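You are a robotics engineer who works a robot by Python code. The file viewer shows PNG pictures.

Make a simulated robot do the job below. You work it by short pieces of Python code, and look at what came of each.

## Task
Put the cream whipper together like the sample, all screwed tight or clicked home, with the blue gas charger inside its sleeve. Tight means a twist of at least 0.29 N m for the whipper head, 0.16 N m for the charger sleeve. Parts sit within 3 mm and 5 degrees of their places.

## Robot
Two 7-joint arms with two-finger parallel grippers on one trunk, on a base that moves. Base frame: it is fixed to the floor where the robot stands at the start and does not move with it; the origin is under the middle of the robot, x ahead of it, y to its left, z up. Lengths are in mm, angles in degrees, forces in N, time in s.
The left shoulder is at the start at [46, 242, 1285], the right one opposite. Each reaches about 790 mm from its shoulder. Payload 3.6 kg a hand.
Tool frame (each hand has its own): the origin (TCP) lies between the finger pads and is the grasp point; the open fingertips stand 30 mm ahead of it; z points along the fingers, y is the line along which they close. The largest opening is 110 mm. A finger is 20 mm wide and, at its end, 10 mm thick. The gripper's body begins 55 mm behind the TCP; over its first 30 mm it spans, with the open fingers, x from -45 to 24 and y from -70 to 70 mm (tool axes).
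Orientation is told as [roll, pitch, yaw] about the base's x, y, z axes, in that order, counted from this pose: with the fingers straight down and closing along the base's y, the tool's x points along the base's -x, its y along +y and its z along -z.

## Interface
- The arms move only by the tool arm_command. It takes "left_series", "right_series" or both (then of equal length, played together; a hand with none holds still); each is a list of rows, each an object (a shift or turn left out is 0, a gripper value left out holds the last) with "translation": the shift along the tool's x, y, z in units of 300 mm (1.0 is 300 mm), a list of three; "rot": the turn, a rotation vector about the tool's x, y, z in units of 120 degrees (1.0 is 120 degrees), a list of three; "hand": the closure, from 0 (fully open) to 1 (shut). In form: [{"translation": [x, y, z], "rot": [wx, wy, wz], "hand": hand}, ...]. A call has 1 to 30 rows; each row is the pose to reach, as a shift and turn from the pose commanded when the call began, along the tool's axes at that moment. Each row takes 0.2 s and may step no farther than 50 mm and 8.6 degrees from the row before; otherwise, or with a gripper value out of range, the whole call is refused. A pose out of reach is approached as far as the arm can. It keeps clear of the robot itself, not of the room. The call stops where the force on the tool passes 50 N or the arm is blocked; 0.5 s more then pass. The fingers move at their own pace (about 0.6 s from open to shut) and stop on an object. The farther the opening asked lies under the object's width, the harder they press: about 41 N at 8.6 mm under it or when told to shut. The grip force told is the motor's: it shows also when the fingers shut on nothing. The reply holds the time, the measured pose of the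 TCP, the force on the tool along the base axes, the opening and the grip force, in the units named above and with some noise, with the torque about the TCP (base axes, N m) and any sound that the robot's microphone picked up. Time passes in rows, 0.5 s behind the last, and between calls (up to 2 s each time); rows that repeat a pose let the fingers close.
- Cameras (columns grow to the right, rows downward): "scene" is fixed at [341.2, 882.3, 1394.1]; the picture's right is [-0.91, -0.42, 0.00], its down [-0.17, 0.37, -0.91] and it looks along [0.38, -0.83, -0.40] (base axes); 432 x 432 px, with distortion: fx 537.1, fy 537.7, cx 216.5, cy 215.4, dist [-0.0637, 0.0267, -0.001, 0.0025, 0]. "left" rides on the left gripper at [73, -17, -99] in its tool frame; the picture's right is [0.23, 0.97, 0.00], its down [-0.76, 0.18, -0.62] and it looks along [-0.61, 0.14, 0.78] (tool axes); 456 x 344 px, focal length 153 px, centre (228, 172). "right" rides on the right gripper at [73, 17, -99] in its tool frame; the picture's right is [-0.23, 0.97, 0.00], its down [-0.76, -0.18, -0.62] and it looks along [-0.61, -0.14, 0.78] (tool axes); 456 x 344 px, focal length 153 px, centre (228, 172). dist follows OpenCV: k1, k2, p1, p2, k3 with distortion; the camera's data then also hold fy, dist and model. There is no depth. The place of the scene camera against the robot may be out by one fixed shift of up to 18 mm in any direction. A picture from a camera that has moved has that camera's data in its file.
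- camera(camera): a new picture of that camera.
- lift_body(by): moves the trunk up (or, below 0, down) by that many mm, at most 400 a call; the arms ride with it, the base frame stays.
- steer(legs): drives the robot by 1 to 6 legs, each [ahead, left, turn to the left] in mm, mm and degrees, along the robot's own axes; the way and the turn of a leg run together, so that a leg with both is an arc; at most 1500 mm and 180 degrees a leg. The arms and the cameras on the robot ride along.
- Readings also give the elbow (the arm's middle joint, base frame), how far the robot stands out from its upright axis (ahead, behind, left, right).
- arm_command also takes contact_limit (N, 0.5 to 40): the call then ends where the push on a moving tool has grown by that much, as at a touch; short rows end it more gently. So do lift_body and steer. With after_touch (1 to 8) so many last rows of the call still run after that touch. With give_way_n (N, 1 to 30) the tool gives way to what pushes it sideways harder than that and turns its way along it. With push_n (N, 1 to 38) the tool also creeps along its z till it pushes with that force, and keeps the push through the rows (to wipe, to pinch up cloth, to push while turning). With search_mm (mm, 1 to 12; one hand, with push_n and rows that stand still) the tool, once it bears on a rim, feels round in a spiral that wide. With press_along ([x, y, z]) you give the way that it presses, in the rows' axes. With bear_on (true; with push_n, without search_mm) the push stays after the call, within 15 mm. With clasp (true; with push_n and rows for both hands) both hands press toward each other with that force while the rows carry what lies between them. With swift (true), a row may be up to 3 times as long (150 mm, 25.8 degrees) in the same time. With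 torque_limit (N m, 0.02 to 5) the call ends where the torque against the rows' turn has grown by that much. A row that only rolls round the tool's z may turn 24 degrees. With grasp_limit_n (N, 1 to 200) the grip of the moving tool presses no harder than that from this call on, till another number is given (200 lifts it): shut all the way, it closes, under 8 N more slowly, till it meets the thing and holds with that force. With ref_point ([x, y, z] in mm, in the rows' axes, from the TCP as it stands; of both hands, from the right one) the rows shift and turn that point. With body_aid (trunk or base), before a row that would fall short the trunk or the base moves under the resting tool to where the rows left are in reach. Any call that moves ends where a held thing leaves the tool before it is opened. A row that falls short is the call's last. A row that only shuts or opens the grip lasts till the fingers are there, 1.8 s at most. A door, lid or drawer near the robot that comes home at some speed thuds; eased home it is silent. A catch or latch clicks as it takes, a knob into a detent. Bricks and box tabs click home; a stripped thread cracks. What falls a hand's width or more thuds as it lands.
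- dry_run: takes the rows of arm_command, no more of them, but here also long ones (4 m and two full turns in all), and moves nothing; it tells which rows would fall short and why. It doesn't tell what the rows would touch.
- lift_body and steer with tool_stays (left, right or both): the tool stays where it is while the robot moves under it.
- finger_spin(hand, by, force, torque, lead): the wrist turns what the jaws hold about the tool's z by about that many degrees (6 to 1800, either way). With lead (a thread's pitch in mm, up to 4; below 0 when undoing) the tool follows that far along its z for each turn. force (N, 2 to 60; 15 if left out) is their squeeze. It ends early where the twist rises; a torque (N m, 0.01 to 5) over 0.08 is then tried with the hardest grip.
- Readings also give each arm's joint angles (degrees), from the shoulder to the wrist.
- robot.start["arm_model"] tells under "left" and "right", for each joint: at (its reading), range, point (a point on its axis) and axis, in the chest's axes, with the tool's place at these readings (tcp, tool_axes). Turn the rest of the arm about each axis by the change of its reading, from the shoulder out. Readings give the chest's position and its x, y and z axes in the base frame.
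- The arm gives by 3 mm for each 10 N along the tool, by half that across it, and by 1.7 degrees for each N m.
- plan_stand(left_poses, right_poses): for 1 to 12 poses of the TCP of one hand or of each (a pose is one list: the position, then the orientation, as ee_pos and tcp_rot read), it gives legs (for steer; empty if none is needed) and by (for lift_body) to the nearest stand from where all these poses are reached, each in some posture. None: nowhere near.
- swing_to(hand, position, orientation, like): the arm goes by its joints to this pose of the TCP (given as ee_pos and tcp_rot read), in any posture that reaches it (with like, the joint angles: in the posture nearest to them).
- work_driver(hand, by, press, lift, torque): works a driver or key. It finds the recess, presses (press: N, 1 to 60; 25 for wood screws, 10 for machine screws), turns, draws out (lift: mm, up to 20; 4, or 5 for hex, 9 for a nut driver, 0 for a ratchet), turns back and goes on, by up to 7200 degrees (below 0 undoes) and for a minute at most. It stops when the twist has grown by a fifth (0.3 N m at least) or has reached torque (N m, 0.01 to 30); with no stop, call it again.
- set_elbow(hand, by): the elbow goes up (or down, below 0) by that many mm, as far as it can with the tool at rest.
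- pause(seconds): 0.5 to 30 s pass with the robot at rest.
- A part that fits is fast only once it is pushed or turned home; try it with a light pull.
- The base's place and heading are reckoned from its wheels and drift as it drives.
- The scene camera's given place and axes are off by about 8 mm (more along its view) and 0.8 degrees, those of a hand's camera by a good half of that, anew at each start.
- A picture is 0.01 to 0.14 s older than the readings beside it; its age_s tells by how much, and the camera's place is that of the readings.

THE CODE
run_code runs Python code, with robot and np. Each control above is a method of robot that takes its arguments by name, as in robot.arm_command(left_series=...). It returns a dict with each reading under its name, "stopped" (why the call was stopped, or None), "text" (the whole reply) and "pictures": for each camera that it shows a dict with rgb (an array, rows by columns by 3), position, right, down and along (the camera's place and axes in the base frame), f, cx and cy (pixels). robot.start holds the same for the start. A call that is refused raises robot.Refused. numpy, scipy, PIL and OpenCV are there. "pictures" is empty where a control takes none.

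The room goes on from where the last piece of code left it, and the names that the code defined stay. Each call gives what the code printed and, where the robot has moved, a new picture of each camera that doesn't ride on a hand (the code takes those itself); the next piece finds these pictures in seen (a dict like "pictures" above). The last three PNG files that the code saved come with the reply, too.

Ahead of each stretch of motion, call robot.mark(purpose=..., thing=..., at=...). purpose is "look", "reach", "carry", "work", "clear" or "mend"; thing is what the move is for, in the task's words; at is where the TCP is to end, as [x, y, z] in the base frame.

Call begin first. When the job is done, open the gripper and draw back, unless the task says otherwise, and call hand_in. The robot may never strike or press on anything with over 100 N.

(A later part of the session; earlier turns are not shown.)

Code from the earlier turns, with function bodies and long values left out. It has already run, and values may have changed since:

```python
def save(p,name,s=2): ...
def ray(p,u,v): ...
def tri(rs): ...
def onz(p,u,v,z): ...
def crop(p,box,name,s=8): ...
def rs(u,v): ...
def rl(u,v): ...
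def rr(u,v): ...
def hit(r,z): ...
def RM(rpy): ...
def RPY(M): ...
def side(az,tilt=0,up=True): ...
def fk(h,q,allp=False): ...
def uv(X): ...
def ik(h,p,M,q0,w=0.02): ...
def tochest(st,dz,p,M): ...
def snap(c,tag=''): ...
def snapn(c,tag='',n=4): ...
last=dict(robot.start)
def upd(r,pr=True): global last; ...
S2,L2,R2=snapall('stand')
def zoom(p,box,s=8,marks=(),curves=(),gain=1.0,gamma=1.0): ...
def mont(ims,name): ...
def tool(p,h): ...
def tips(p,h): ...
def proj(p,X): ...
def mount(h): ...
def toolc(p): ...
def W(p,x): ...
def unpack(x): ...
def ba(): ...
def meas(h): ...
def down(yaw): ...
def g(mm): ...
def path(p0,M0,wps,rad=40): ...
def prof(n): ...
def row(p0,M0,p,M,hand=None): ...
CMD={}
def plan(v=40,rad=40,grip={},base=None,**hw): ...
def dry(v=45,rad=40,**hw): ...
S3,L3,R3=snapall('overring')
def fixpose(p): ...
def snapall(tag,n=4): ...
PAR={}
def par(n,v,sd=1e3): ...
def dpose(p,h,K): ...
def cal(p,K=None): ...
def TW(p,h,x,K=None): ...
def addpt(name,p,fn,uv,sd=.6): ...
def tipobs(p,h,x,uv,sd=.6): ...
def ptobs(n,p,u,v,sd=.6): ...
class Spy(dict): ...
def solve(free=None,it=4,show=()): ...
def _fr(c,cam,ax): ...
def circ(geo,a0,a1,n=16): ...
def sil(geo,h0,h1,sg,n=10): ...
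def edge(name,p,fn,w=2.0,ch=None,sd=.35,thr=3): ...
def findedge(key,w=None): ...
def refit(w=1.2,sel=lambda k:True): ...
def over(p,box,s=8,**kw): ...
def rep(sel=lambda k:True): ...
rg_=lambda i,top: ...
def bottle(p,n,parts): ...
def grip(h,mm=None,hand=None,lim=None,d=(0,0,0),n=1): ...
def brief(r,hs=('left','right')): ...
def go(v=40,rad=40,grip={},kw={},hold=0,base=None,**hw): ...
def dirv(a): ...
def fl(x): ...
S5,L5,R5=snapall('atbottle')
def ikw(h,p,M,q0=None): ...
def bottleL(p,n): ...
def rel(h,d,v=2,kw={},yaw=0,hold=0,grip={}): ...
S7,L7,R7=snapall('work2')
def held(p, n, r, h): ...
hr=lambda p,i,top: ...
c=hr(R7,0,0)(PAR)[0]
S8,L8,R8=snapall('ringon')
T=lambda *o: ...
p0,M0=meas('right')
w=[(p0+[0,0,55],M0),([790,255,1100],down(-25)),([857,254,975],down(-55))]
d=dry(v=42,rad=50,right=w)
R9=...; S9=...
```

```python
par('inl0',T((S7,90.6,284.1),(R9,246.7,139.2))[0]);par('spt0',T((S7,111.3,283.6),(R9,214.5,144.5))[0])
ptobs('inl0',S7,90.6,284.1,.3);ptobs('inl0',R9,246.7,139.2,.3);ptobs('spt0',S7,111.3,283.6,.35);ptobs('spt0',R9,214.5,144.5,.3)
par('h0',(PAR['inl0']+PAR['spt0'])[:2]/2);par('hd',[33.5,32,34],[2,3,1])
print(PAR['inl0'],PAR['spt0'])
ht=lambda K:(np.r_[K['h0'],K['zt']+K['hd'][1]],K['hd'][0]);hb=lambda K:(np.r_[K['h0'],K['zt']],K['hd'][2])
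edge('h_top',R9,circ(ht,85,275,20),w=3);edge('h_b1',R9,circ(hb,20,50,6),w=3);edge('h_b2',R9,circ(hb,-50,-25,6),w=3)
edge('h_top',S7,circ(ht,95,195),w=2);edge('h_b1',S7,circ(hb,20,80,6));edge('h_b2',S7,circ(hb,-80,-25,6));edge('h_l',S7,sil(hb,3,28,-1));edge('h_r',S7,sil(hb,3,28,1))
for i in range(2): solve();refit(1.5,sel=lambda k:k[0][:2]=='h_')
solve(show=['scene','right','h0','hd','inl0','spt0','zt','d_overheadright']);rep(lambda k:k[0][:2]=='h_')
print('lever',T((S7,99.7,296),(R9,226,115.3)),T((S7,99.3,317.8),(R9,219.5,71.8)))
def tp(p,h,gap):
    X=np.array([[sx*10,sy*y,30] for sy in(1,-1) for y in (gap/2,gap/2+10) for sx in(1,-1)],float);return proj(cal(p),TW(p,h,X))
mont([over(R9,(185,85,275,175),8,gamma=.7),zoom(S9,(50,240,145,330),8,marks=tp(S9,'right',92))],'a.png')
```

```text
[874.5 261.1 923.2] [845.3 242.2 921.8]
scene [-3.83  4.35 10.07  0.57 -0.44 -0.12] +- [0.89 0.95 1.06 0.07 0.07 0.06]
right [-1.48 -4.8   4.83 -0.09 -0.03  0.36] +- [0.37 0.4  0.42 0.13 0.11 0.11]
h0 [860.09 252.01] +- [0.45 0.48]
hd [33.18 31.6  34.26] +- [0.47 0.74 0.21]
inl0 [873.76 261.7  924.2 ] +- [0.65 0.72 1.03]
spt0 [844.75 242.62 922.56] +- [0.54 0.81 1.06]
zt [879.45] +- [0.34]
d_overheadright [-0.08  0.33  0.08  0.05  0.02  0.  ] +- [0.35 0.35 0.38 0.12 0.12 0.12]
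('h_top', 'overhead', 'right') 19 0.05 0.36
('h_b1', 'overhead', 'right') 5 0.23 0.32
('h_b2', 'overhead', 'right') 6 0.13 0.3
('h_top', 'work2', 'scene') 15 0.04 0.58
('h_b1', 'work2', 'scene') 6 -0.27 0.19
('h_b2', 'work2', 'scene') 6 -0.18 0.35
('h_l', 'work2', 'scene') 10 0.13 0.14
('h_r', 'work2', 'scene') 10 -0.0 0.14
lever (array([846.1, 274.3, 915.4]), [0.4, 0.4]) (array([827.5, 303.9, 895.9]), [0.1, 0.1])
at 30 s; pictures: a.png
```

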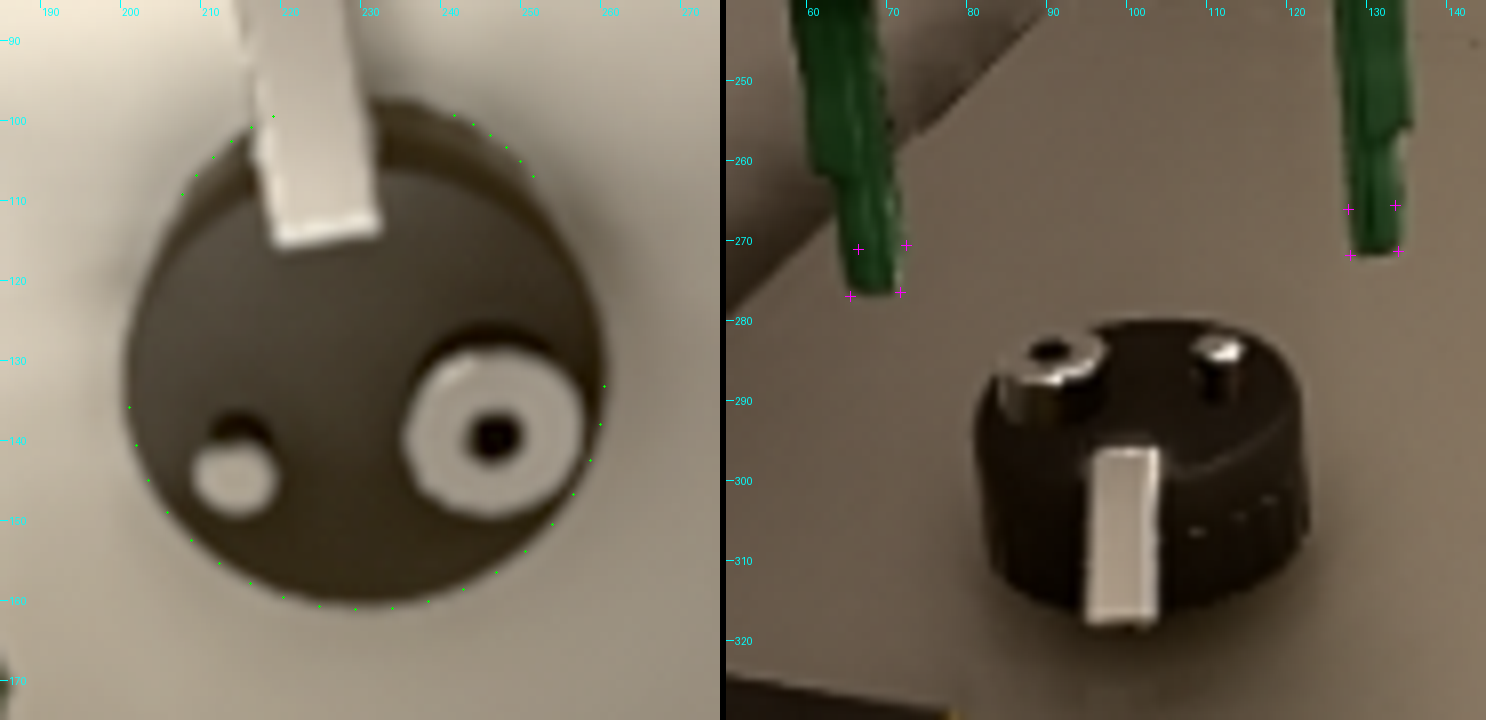

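```python
tipobs(S9,'right',(10,46,30),(71.5,276.6),.7);tipobs(S9,'right',(10,-46,30),(127.8,271.9),.7)
H0=np.r_[PAR['h0']-[.3,0],914.5];CMD['right']=None
w=[(H0+[0,0,30],down(-57)),(H0,down(-57))]
d=dry(v=20,right=w)
if 'every row is in reach' in d['text']:
    robot.mark(purpose='reach',thing='whipper head',at=fl(H0))
    r=go(v=20,right=w)
    S10,L10,R10=snapall('athead')
    edge('h_top',R10,circ(ht,140,220,12),w=3)
    mont([over(R10,(165,85,305,215),6,gamma=.7,marks=proj(cal(R10),[PAR['inl0'],PAR['spt0']])),zoom(S10,(50,250,145,340),8,marks=tp(S10,'right',92))],'a.png')
    print(last['chest position'])
```

```text
5 every row is in reach
t 31.9 stopped: None {"right joints allow a turn about the tool's z of": [300.0, -50.0]}
  right [859.4, 252.3, 911.1] [0.1, 0.0, -57.2] F [0.3, -0.3, 0.0] T [0.0, -0.03, -0.01] gap 92.1 0.0 q [  79.   17. -104.   20. -101.   82. -123.]
[193.7, 334.7, 1286.1]
at 32 s; pictures: scene, a.png
```

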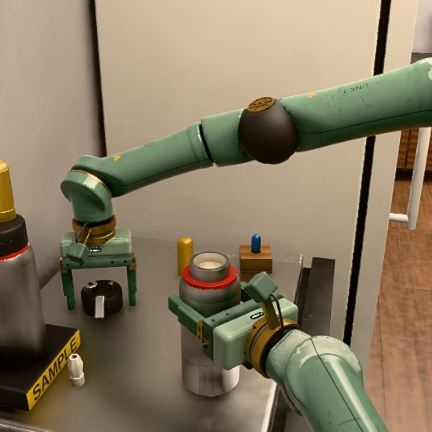

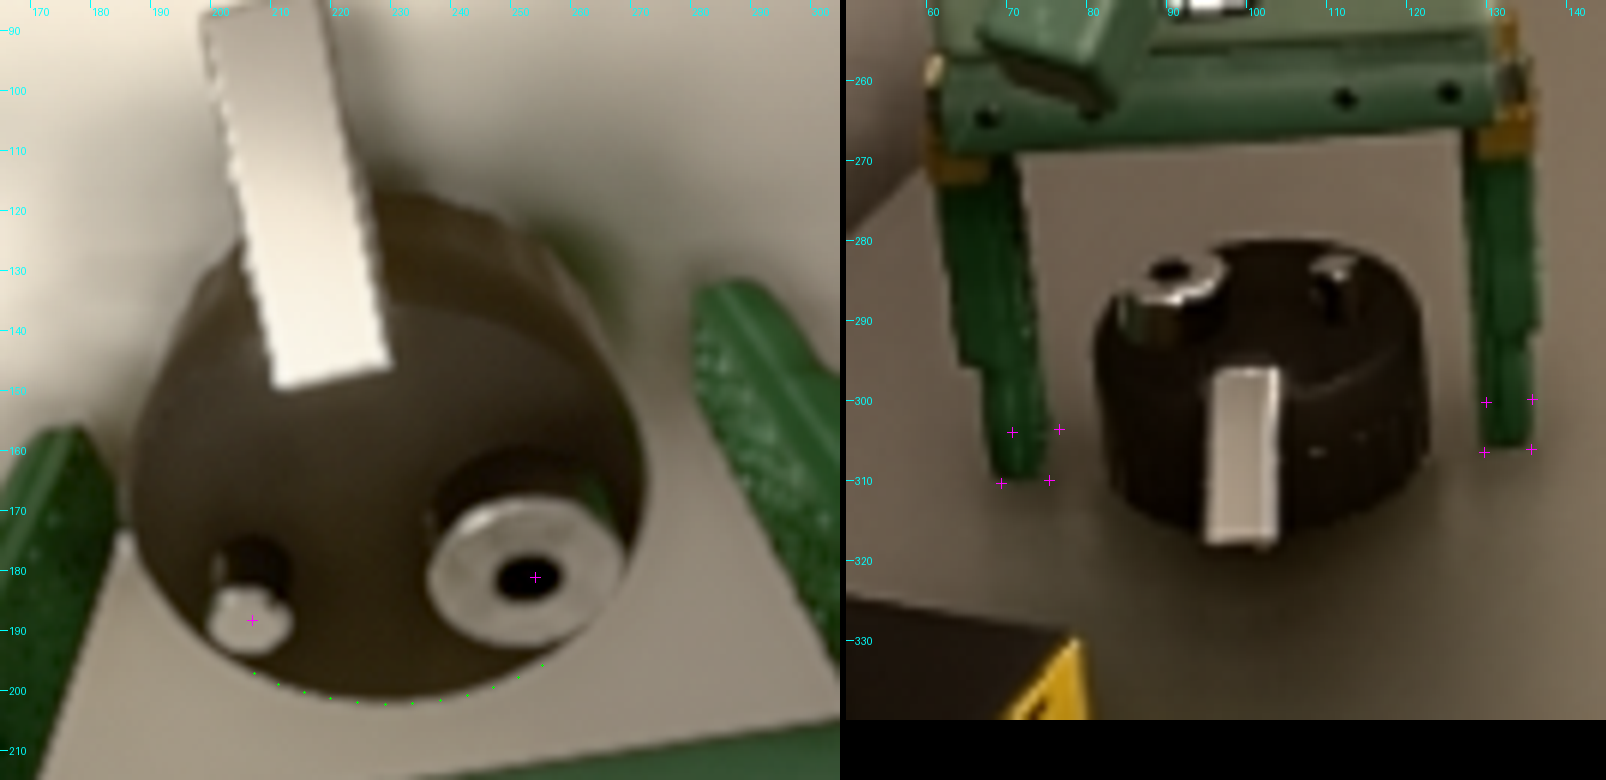

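```python
ptobs('inl0',R10,253.2,181.4,.35);ptobs('spt0',R10,206.6,188.4,.35)
edge('h_top',R10,circ(ht,90,270,20),w=2);edge('h_b1',R10,circ(hb,12,45,6),w=2)
solve(show=['h0','hd','inl0','spt0'])
t,M=dpose(R10,'right',PAR);print('head in tool',M.T@(np.r_[PAR['h0'],PAR['zt']]-t))
r=grip('right',hand=1,lim=200,d=(0,0,3.5),n=4)
for y in (30,40,45,50): print(y,ikw('right',[611,339,1085],down(y),[107,38,-109,113,-112,91,-150]),ikw('right',[611,339,1120],down(y),[107,38,-109,113,-112,91,-150]))
CMD['right']=None;p0,M0=meas('right');BX=np.r_[PAR['b2'],0]
w=[(p0+[-3,0,45],M0),([760,285,1120],down(-20)),(BX+[0,0,1150],down(40)),(BX+[0,0,1112],down(42))]
d=dry(v=42,rad=60,right=w)
```

```text
h0 [859.86 251.92] +- [0.36 0.4 ]
hd [33.31 31.22 34.24] +- [0.38 0.61 0.2 ]
inl0 [873.48 261.6  924.26] +- [0.57 0.68 0.91]
spt0 [844.66 242.49 922.47] +- [0.41 0.75 0.86]
head in tool [-0.55354783 -0.17529551 31.76926324]
t 32.9 stopped: None {'left_mean force': [-0.29, -0.07, -7.73], 'right_mean force': [-0.02, -0.03, 0.29], "right joints allow a turn about the tool's z of": [290.0, -50.0]}
  right [859.1, 252.5, 914.6] [0.0, 0.0, -57.2] F [0.5, -0.6, -0.8] T [0.02, 0.03, -0.02] gap 69.6 41.3 q [  79.   18. -104.   21. -101.   83. -122.]
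30 (array([ 107.,   38., -108.,  113., -112.,   92., -143.]), np.float64(0.0), array([ 605.,   56., 1335.])) (array([ 111.,   38., -106.,  113., -109.,   96., -146.]), np.float64(0.0), array([ 600.,   53., 1354.]))
40 (array([ 108.,   38., -109.,  113., -111.,   92., -153.]), np.float64(0.0), array([ 604.,   57., 1338.])) (array([ 112.,   38., -107.,  113., -108.,   95., -155.]), np.float64(0.0), array([ 600.,   54., 1356.]))
45 (array([ 108.,   38., -109.,  113., -111.,   91., -158.]), np.float64(0.0), array([ 604.,   57., 1339.])) (array([ 112.,   38., -107.,  113., -108.,   95., -160.]), np.float64(0.0), array([ 599.,   54., 1358.]))
50 (array([ 109.,   38., -109.,  113., -110.,   91., -162.]), np.float64(0.0), array([ 604.,   57., 1341.])) (array([ 113.,   38., -108.,  113., -107.,   95., -165.]), np.float64(0.0), array([ 599.,   54., 1359.]))
19 every row is in reach
at 33 s; pictures: scene
```

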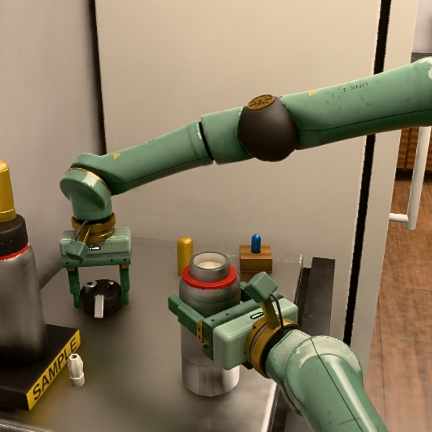

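```python
robot.mark(purpose='carry',thing='whipper head',at=fl(BX+[0,0,1112]))
r=go(v=42,rad=60,right=w)
S11,L11,R11=snapall('headover');print(last['left_contact_force'],last['left_ee_pos'])
par('b3',PAR['b2']);par('hh',[-.3,0,35.1,0,0],[.7,.5,.6,.01,.01])
def neckL(p,n):
    nk=lambda K:(np.r_[K[n],K['zn']],K['rn'][0]);bd=lambda K:(np.r_[K[n],K['zn']],K['rb'][0]);ni=lambda K:(np.r_[K[n],K['zn']],K['rni'][0])
    edge(n+'nl',p,sil(nk,-12,-4,-1,6),w=3,thr=2);edge(n+'nr',p,sil(nk,-12,-4,1,6),w=3,thr=2);edge(n+'in',p,circ(ni,-20,-290,24),w=2.5)
neckL(L11,'b3');bottle(S11,'b3',dict(bl=(-170,-100),nl=(-14,-4),nr=(-14,-4)))
hhb=lambda p:held(p,'hh',lambda K:K['hd'][2],0);hht=lambda p:held(p,'hh',lambda K:K['hd'][0],lambda K:K['hd'][1])
edge('hh_top',R11,circ(hht(R11),130,230,14),w=2)
for p in (S11,L11):
    edge('hh_l',p,sil(hhb(p),2,18,-1,6),w=2);edge('hh_r',p,sil(hhb(p),2,18,1,6),w=2)
mont([over(L11,(150,0,345,175),5),over(S11,(165,195,275,305),7)],'a.png');over(R11,(165,60,305,215),6).save('b.png')
```

```text
t 37.1 stopped: None {"right joints allow a turn about the tool's z of": [360.0, -10.0]}
  right [610.2, 339.4, 1112.0] [0.2, -0.3, 42.0] F [0.6, 0.4, -1.6] T [-0.02, 0.0, 0.0] gap 69.6 40.9 q [ 113.   38. -109.  113. -107.   93. -156.]
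[-0.4, -0.2, -8.2] [606.8, 340.2, 1008.8]
at 37 s; pictures: scene, a.png, b.png
```

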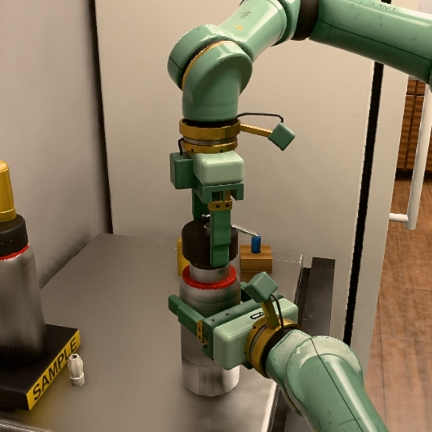

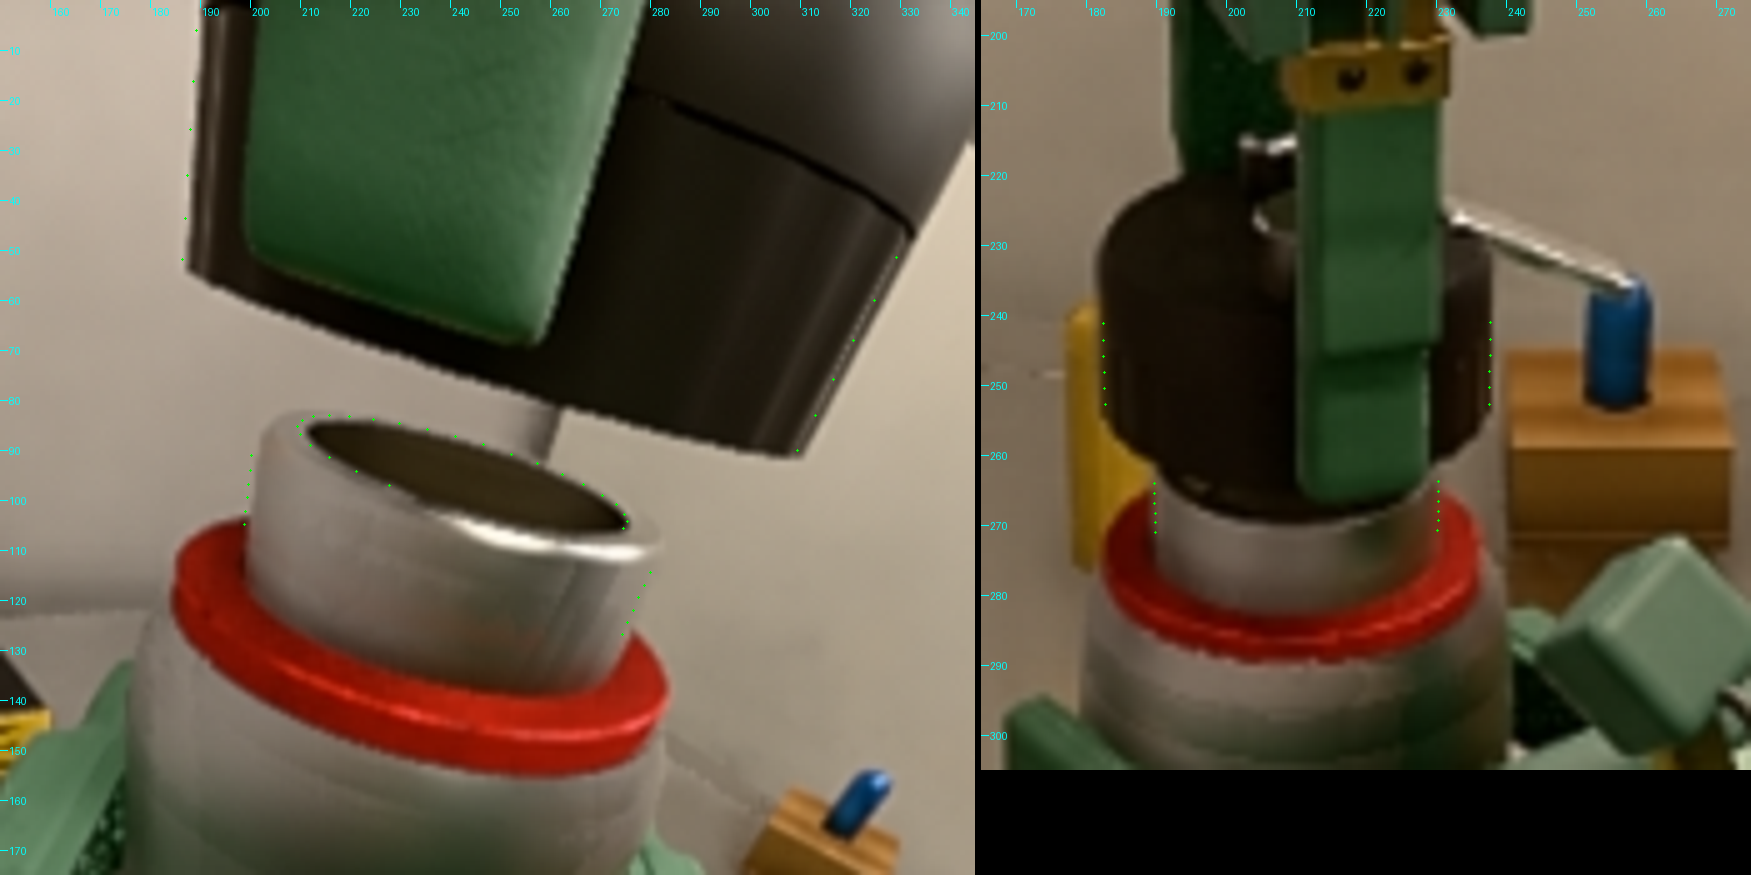

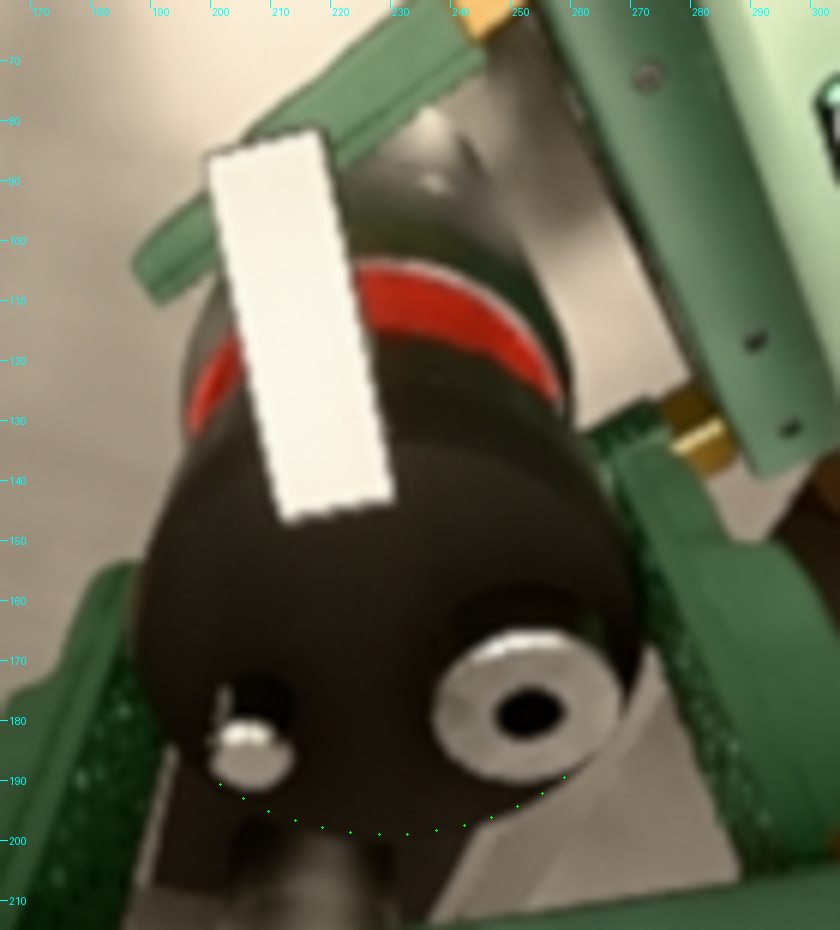

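```python
edge('hh_b',L11,circ(hhb(L11),-60,60),w=3)
for i in range(2): solve();refit(1.5,sel=lambda k:k[1]=='headover')
solve(show=['b3','hh','hd','zn','d_headoverright','d_headoverleft']);rep(lambda k:k[1]=='headover')
c,_,ax=hhb(R11)(PAR);p0,M0=dpose(R11,'right',PAR);d=np.r_[PAR['b3']-c[:2],0];print(c,ax,d)
if np.linalg.norm(d)<2.5:
    robot.mark(purpose='carry',thing='whipper head',at=fl(p0+d+[0,0,-24]))
    r=go(v=3.5,rad=3,kw=dict(contact_limit=5),base={'right':(p0,M0)},right=[(p0+d+[0,0,-6],down(42)),(p0+d+[0,0,-28],down(42))])
    print(last['left_contact_force'],last['left_ee_pos'])
    S12,L12,R12=snapall('headon');mont([zoom(L12,(150,0,345,175),5),zoom(S12,(165,195,275,305),7)],'a.png')
```

```text
b3 [611.66 338.88] +- [0.34 0.43]
hh [-0.52 -0.32 34.23 -0.   -0.  ] +- [0.36 0.34 0.35 0.01 0.01]
hd [33.19 31.31 34.5 ] +- [0.38 0.53 0.11]
zn [1066.1] +- [0.29]
d_headoverright [-0.11 -0.1   0.09 -0.01  0.01 -0.  ] +- [0.33 0.35 0.34 0.12 0.12 0.12]
d_headoverleft [ 0.32  0.29  0.24 -0.05  0.    0.  ] +- [0.29 0.32 0.23 0.11 0.11 0.12]
('b3nl', 'headover', 'left') 6 0.06 0.17
('b3nr', 'headover', 'left') 5 -0.17 0.51
('b3in', 'headover', 'left') 24 -0.25 0.15
('b3bl', 'headover', 'scene') 10 0.0 0.14
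('b3nl', 'headover', 'scene') 4 0.04 0.12
('b3nr', 'headover', 'scene') 5 0.01 0.29
('hh_top', 'headover', 'right') 9 -0.1 0.23
('hh_l', 'headover', 'scene') 6 0.17 0.06
('hh_r', 'headover', 'scene') 6 -0.15 0.07
('hh_l', 'headover', 'left') 6 -0.01 0.09
('hh_r', 'headover', 'left') 6 -0.01 0.04
('hh_b', 'headover', 'left') 1 0.02 0.0
[ 610.73557725  339.61596157 1077.85555301] [-2.65227872e-04 -5.30707772e-03  9.99985882e-01] [ 0.92178871 -0.73623973  0.        ]
t 39.1 stopped: stopped in row 8 (right hand): the force on the tool changed by as much as was asked; the commanded pose now lies on the row's line, as far along as the tool got {"right joints allow a turn about the tool's z of": [360.0, -20.0]}
  right [610.6, 338.0, 1097.8] [-0.4, 0.2, 41.8] F [0.0, 1.1, -1.1] T [-0.01, 0.04, 0.01] gap 69.6 41.1 q [ 111.   38. -110.  113. -108.   92. -155.]
[-0.6, -0.7, -7.7] [606.9, 340.2, 1008.9]
at 39 s; pictures: scene, a.png
```

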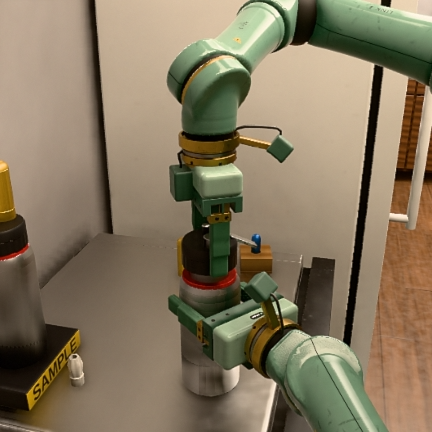

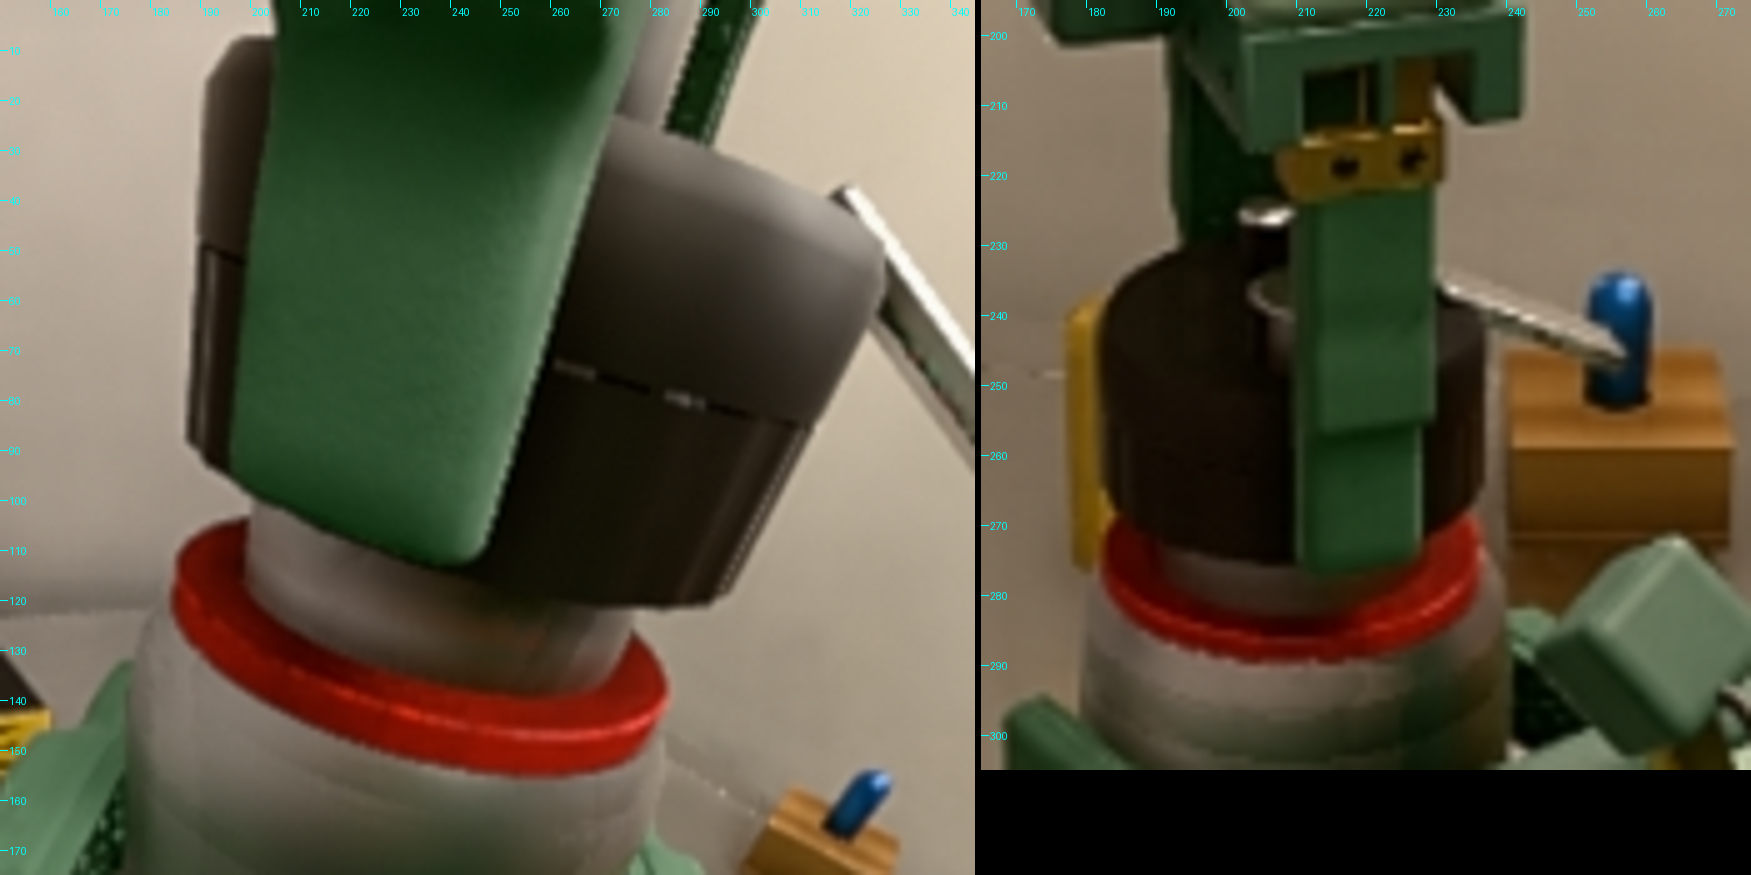

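```python
p0,M0=meas('right')
r=go(v=2,rad=1,kw=dict(contact_limit=7),base={'right':(p0,M0)},right=[(p0+[.4,.5,-2],down(42)),(p0+[.4,.5,-15],down(42))])
print(last['left_contact_force'],last['left_ee_pos'])
S12,L12,R12=snapall('headon2');mont([zoom(L12,(150,0,345,175),5),zoom(S12,(165,195,275,305),7)],'a.png')
```

```text
t 41.5 stopped: stopped in row 10 (right hand): the force on the tool changed by as much as was asked; the commanded pose now lies on the row's line, as far along as the tool got {"right joints allow a turn about the tool's z of": [360.0, -20.0]}
  right [611.9, 338.5, 1089.7] [0.3, 0.1, 41.9] F [-0.2, -0.2, 0.0] T [-0.05, 0.07, 0.03] gap 69.6 40.8 q [ 110.   38. -110.  113. -109.   90. -155.]
[1.2, -0.3, -8.3] [608.8, 341.4, 1009.0]
at 42 s; pictures: scene, a.png
```

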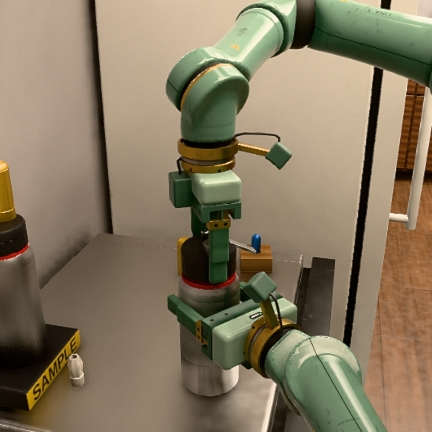

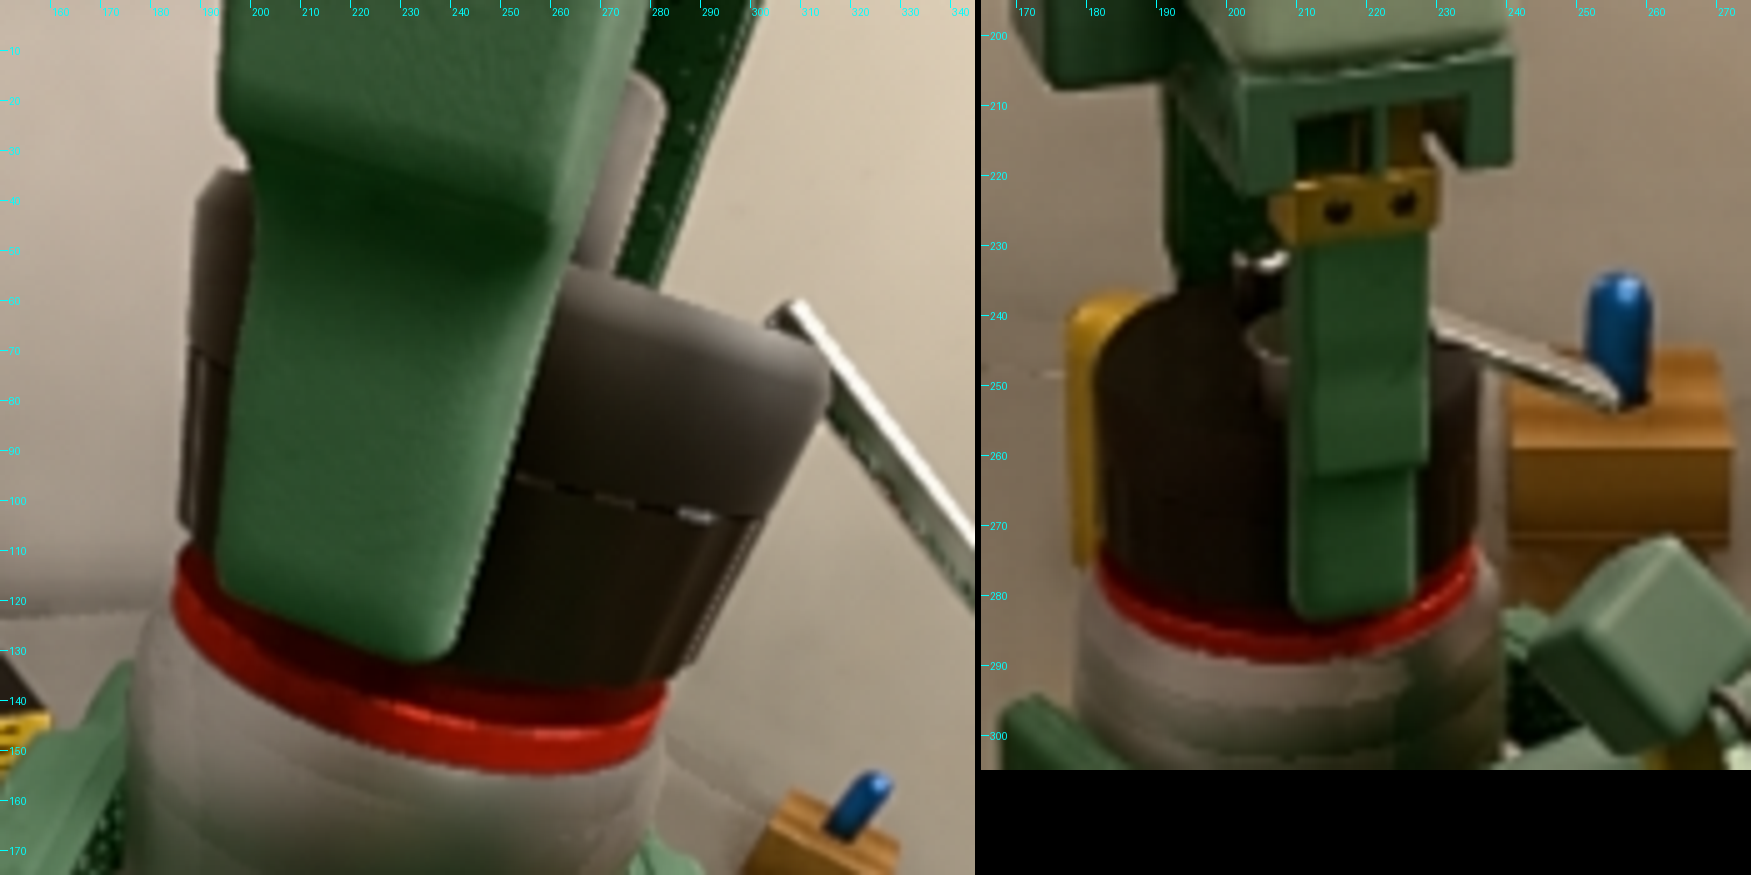

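```python
def twist(deg,step=20,push=8,tl=.2,h='right',ramp=True):
    n=1
    pf=prof if ramp else (lambda n:np.arange(1,n+1)/n)
    while np.diff(np.r_[0,pf(n)]).max()*abs(deg)>step: n+=1
    rows=[{'rot':[0,0,float(s*deg/120)]} for s in pf(n)];kw={}
    if push: kw['push_n']=push
    if tl: kw['torque_limit']=tl
    r=upd(robot.arm_command(**{h+'_series':rows},**kw),False);brief(r);CMD[h]=None;return r
robot.mark(purpose='work',thing='whipper head',at=[612,339,1085])
r=twist(320,18,8,.2)
S13,L13,R13=snapall('turn1');mont([zoom(L13,(120,0,345,175),5),zoom(S13,(165,195,275,305),6)],'a.png')
```

```text
t 46.1 stopped: None {"right joints allow a turn about the tool's z of": [40.0, -340.0]}
  left [608.5, 341.2, 1008.9] [-66.0, 89.9, 85.9] F [2.3, 1.1, -10.2] T [-0.02, -0.12, -0.02] gap 76.9 41.0 q [ 28.   9. -69.  97. 126.  25.  65.]
  right [612.4, 338.4, 1086.7] [0.1, 0.0, 82.2] F [-1.3, -0.1, 6.3] T [-0.07, 0.07, 0.05] gap 69.6 41.0 q [  78.   38.  -71.  113. -145.  129.  145.]
at 46 s; pictures: scene, a.png
```

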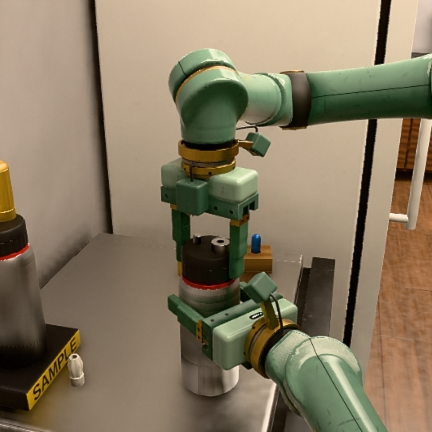

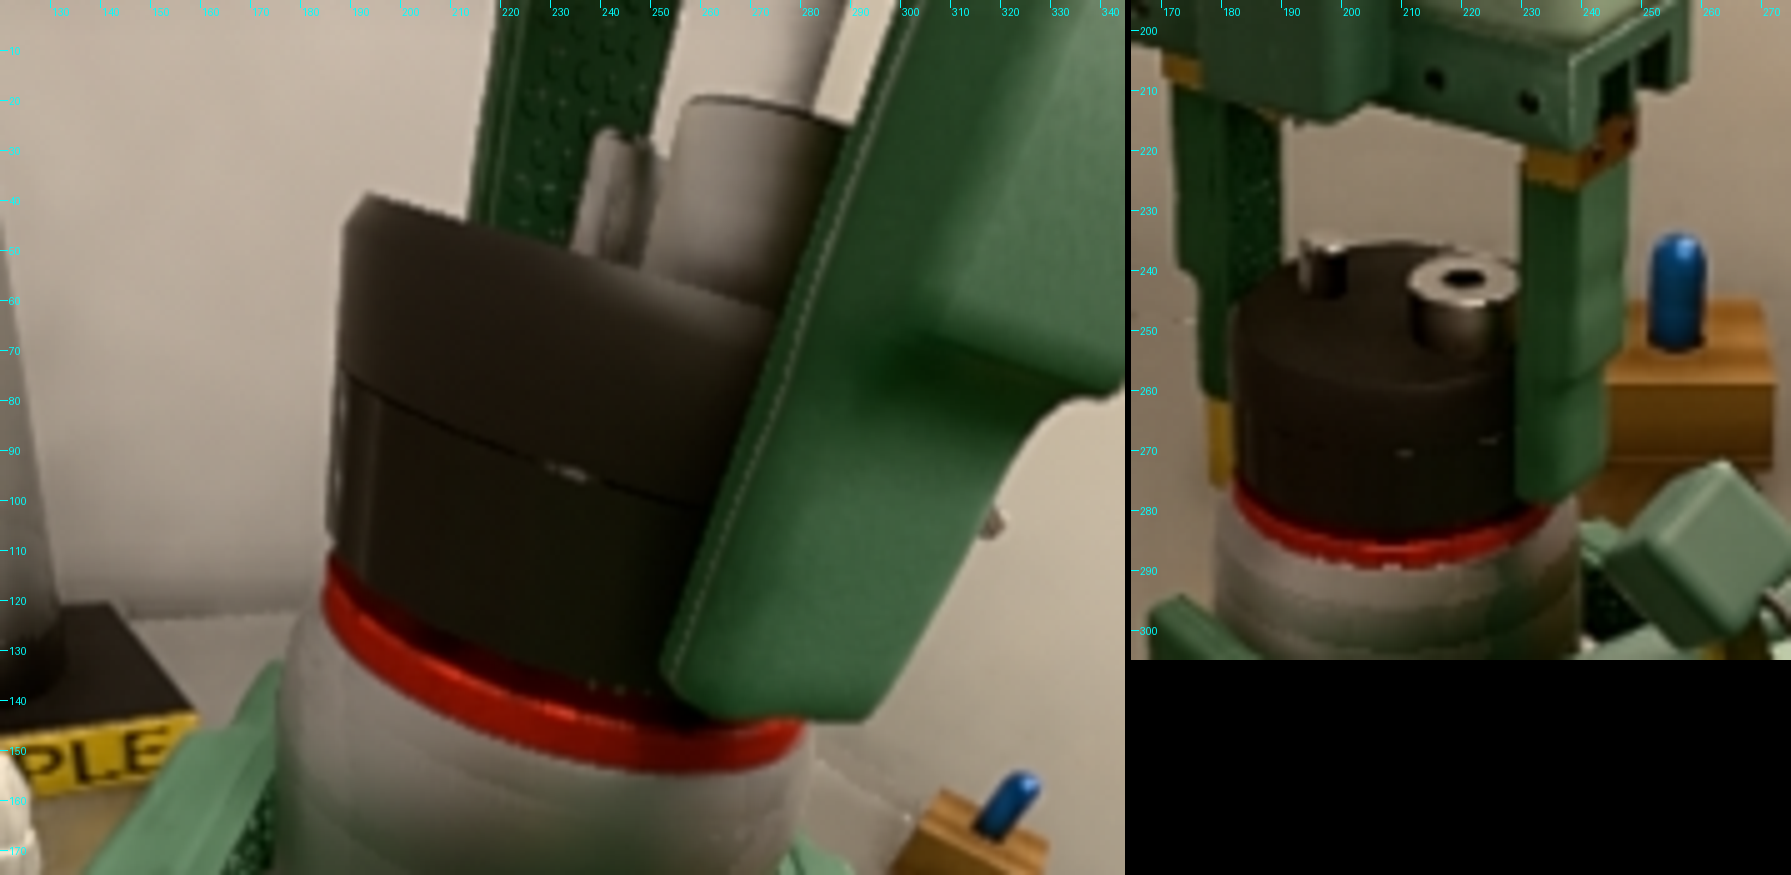

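```python
r=twist(34,15,8,.2)
def rewind(deg,open_mm,lift,shift=(0,0,0),h='right'):
    rows=[{'hand':g(open_mm)}]
    for s in (.45,1): rows.append({'translation':[0,0,-lift*s/300]}) if lift else None
    n=1
    while np.diff(np.r_[0,prof(n)]).max()*abs(deg)>23.5: n+=1
    rows+=[{'translation':[0,0,-lift/300],'rot':[0,0,float(-s*deg/120)]} for s in prof(n)]
    r=upd(robot.arm_command(**{h+'_series':rows}),False);brief(r);CMD[h]=None;return r
if not r['stopped']:
    pH,MH=meas('right');print(last['right_elbow'])
    r=rewind(360,86,33)
    S14,L14,R14=snapall('rew1');mont([zoom(L14,(120,0,345,175),5),zoom(R14,(165,60,305,215),5)],'a.png')
```

```text
t 47.4 stopped: None {"right joints allow a turn about the tool's z of": [0.0, -360.0]}
  left [608.4, 341.1, 1008.8] [-89.1, 89.9, 62.9] F [2.7, -0.2, -9.9] T [0.0, -0.09, -0.02] gap 76.9 40.9 q [ 28.   9. -69.  97. 126.  25.  65.]
  right [612.1, 338.4, 1086.5] [0.2, 0.0, 48.3] F [-1.2, 1.0, 4.0] T [0.0, -0.01, 0.07] gap 69.6 41.0 q [  73.   37.  -65.  113. -153.  136.  174.]
[597.6, 61.6, 1198.6]
t 52.5 stopped: None {"right joints allow a turn about the tool's z of": [360.0, -10.0]}
  left [608.4, 341.2, 1009.0] [-10.4, 89.9, 141.8] F [0.4, 0.4, -8.1] T [0.01, -0.03, 0.0] gap 76.9 41.4 q [ 28.   9. -70.  97. 127.  26.  65.]
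  right [612.9, 338.2, 1118.0] [0.1, -0.2, 48.4] F [0.9, -1.1, 0.1] T [0.02, 0.03, 0.01] gap 86.5 0.1 q [ 113.   38. -109.  113. -106.   93. -163.]
at 52 s; pictures: scene, a.png
```

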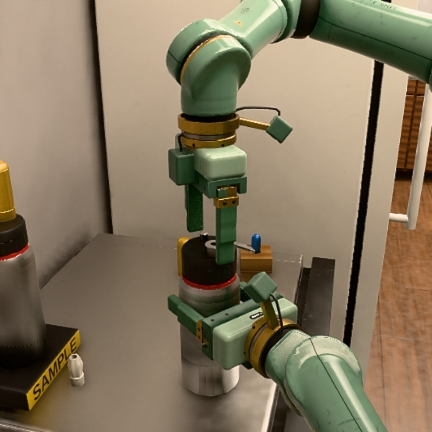

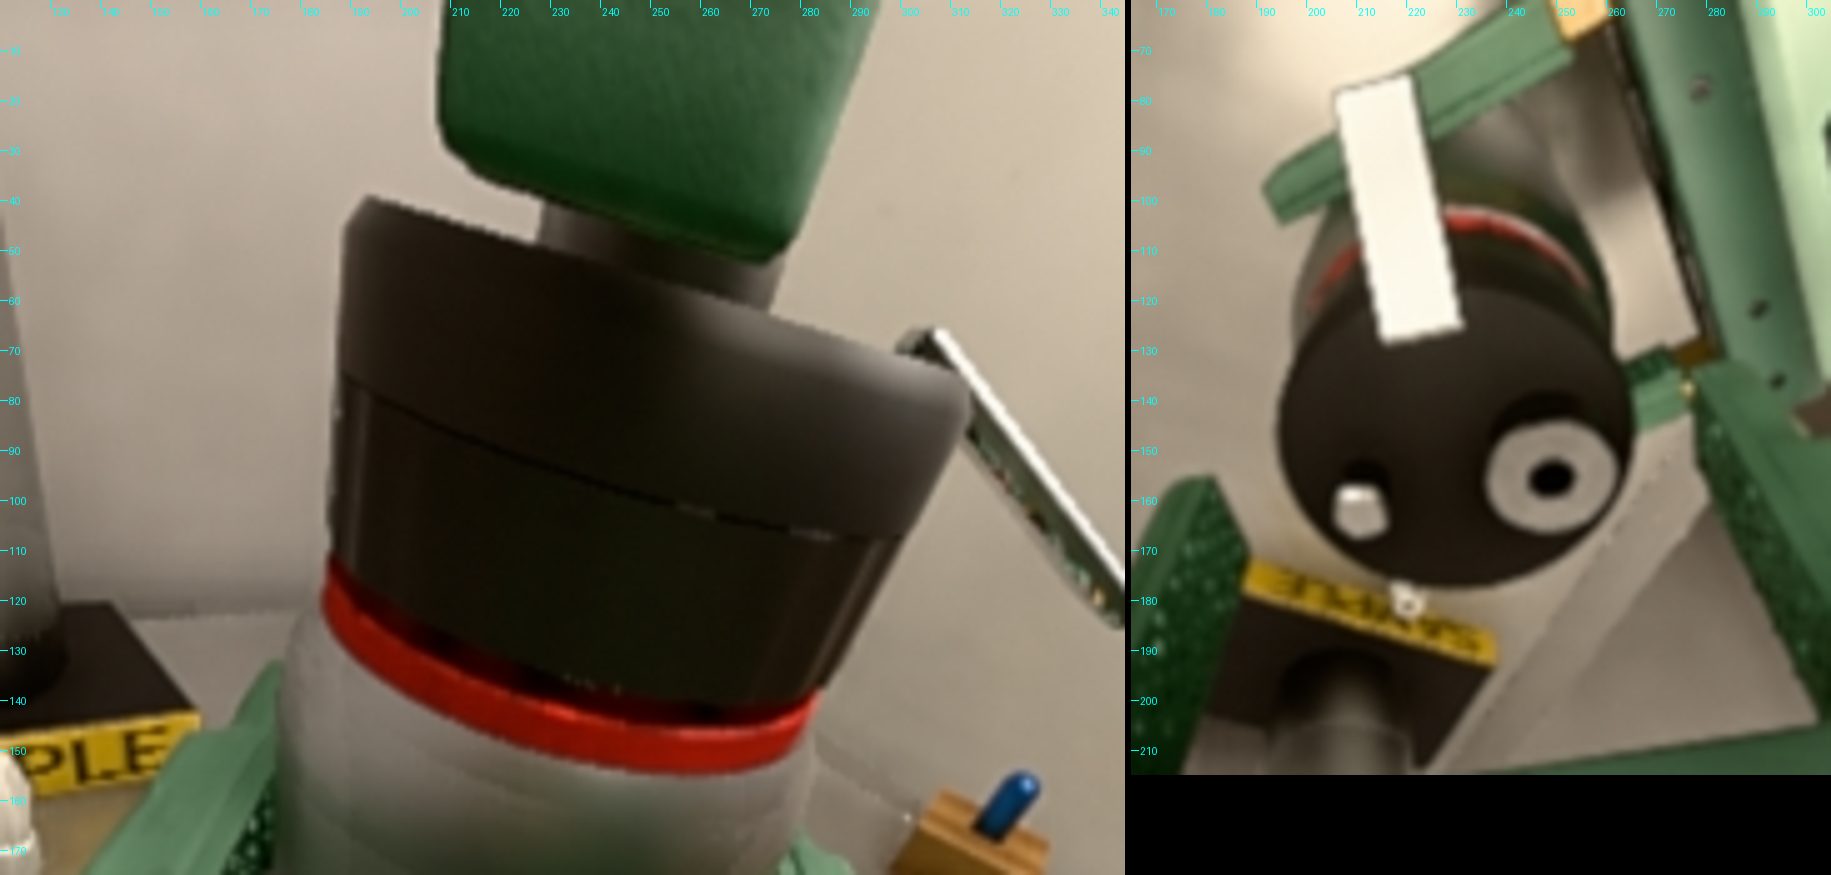

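```python
def headfit(tag,S,L,R,z0,xy):
    n='H'+tag;par(n,np.r_[xy,z0])
    b=lambda K:(K[n],K['hd'][2]);t=lambda K:(K[n]+[0,0,K['hd'][1]],K['hd'][0])
    if L is not None: edge('Hl',L,sil(b,3,16,-1,6),w=2.5);edge('Hr',L,sil(b,3,16,1,6),w=2.5)
    if R is not None: edge('Ht',R,circ(t,90,270,20),w=2)
    for i in range(2): solve(free=[n]);refit(1.5,sel=lambda k:k[1]==tag)
    solve(show=[n]);rep(lambda k:k[1]==tag);return PAR[n]
Hc=headfit('rew1',S14,L14,R14,1052,[612.6,339])
r=go(v=14,right=[(np.r_[Hc[:2]-[.2,.2],1087.5],down(50))])
r=grip('right',hand=1,n=1)
r=twist(345,15,7,.14)
S15,L15,R15=snapall('turn2');mont([zoom(L15,(120,0,345,175),5),zoom(S15,(165,195,275,305),6)],'a.png')
```

```text
Hrew1 [ 613.16  339.25 1052.18] +- [0.47 0.42 0.9 ]
('Hl', 'rew1', 'left') 6 -0.19 0.57
('Hr', 'rew1', 'left') 6 0.02 0.03
('Ht', 'rew1', 'right') 20 -0.04 0.2
t 53.5 stopped: None {"right joints allow a turn about the tool's z of": [360.0, -10.0]}
  right [611.1, 339.5, 1087.9] [0.4, 0.1, 49.8] F [-0.2, -0.8, 0.4] T [-0.04, 0.01, 0.02] gap 86.5 0.1 q [ 110.   38. -110.  113. -109.   90. -162.]
t 54.5 stopped: None {'left_mean force': [-0.5, 0.44, -8.5], 'right_mean force': [0.35, -0.33, 0.23], "right joints allow a turn about the tool's z of": [360.0, -10.0]}
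  right [611.1, 339.7, 1087.4] [0.3, 0.2, 49.8] F [0.8, -0.4, -0.2] T [-0.05, -0.05, -0.11] gap 69.5 41.3 q [ 110.   38. -110.  113. -109.   90. -162.]
t 60.1 stopped: None {"right joints allow a turn about the tool's z of": [20.0, -350.0]}
  left [607.0, 340.8, 1009.6] [-74.2, 90.0, 77.7] F [0.6, 0.4, -10.2] T [0.03, -0.09, -0.01] gap 76.9 41.1 q [ 28.   9. -70.  97. 126.  25.  65.]
  right [611.0, 339.3, 1084.4] [0.3, 0.0, 65.0] F [-0.5, -1.1, 5.4] T [-0.04, -0.03, 0.04] gap 69.5 41.1 q [  74.   37.  -67.  113. -150.  133.  159.]
at 60 s; pictures: scene, a.png
```

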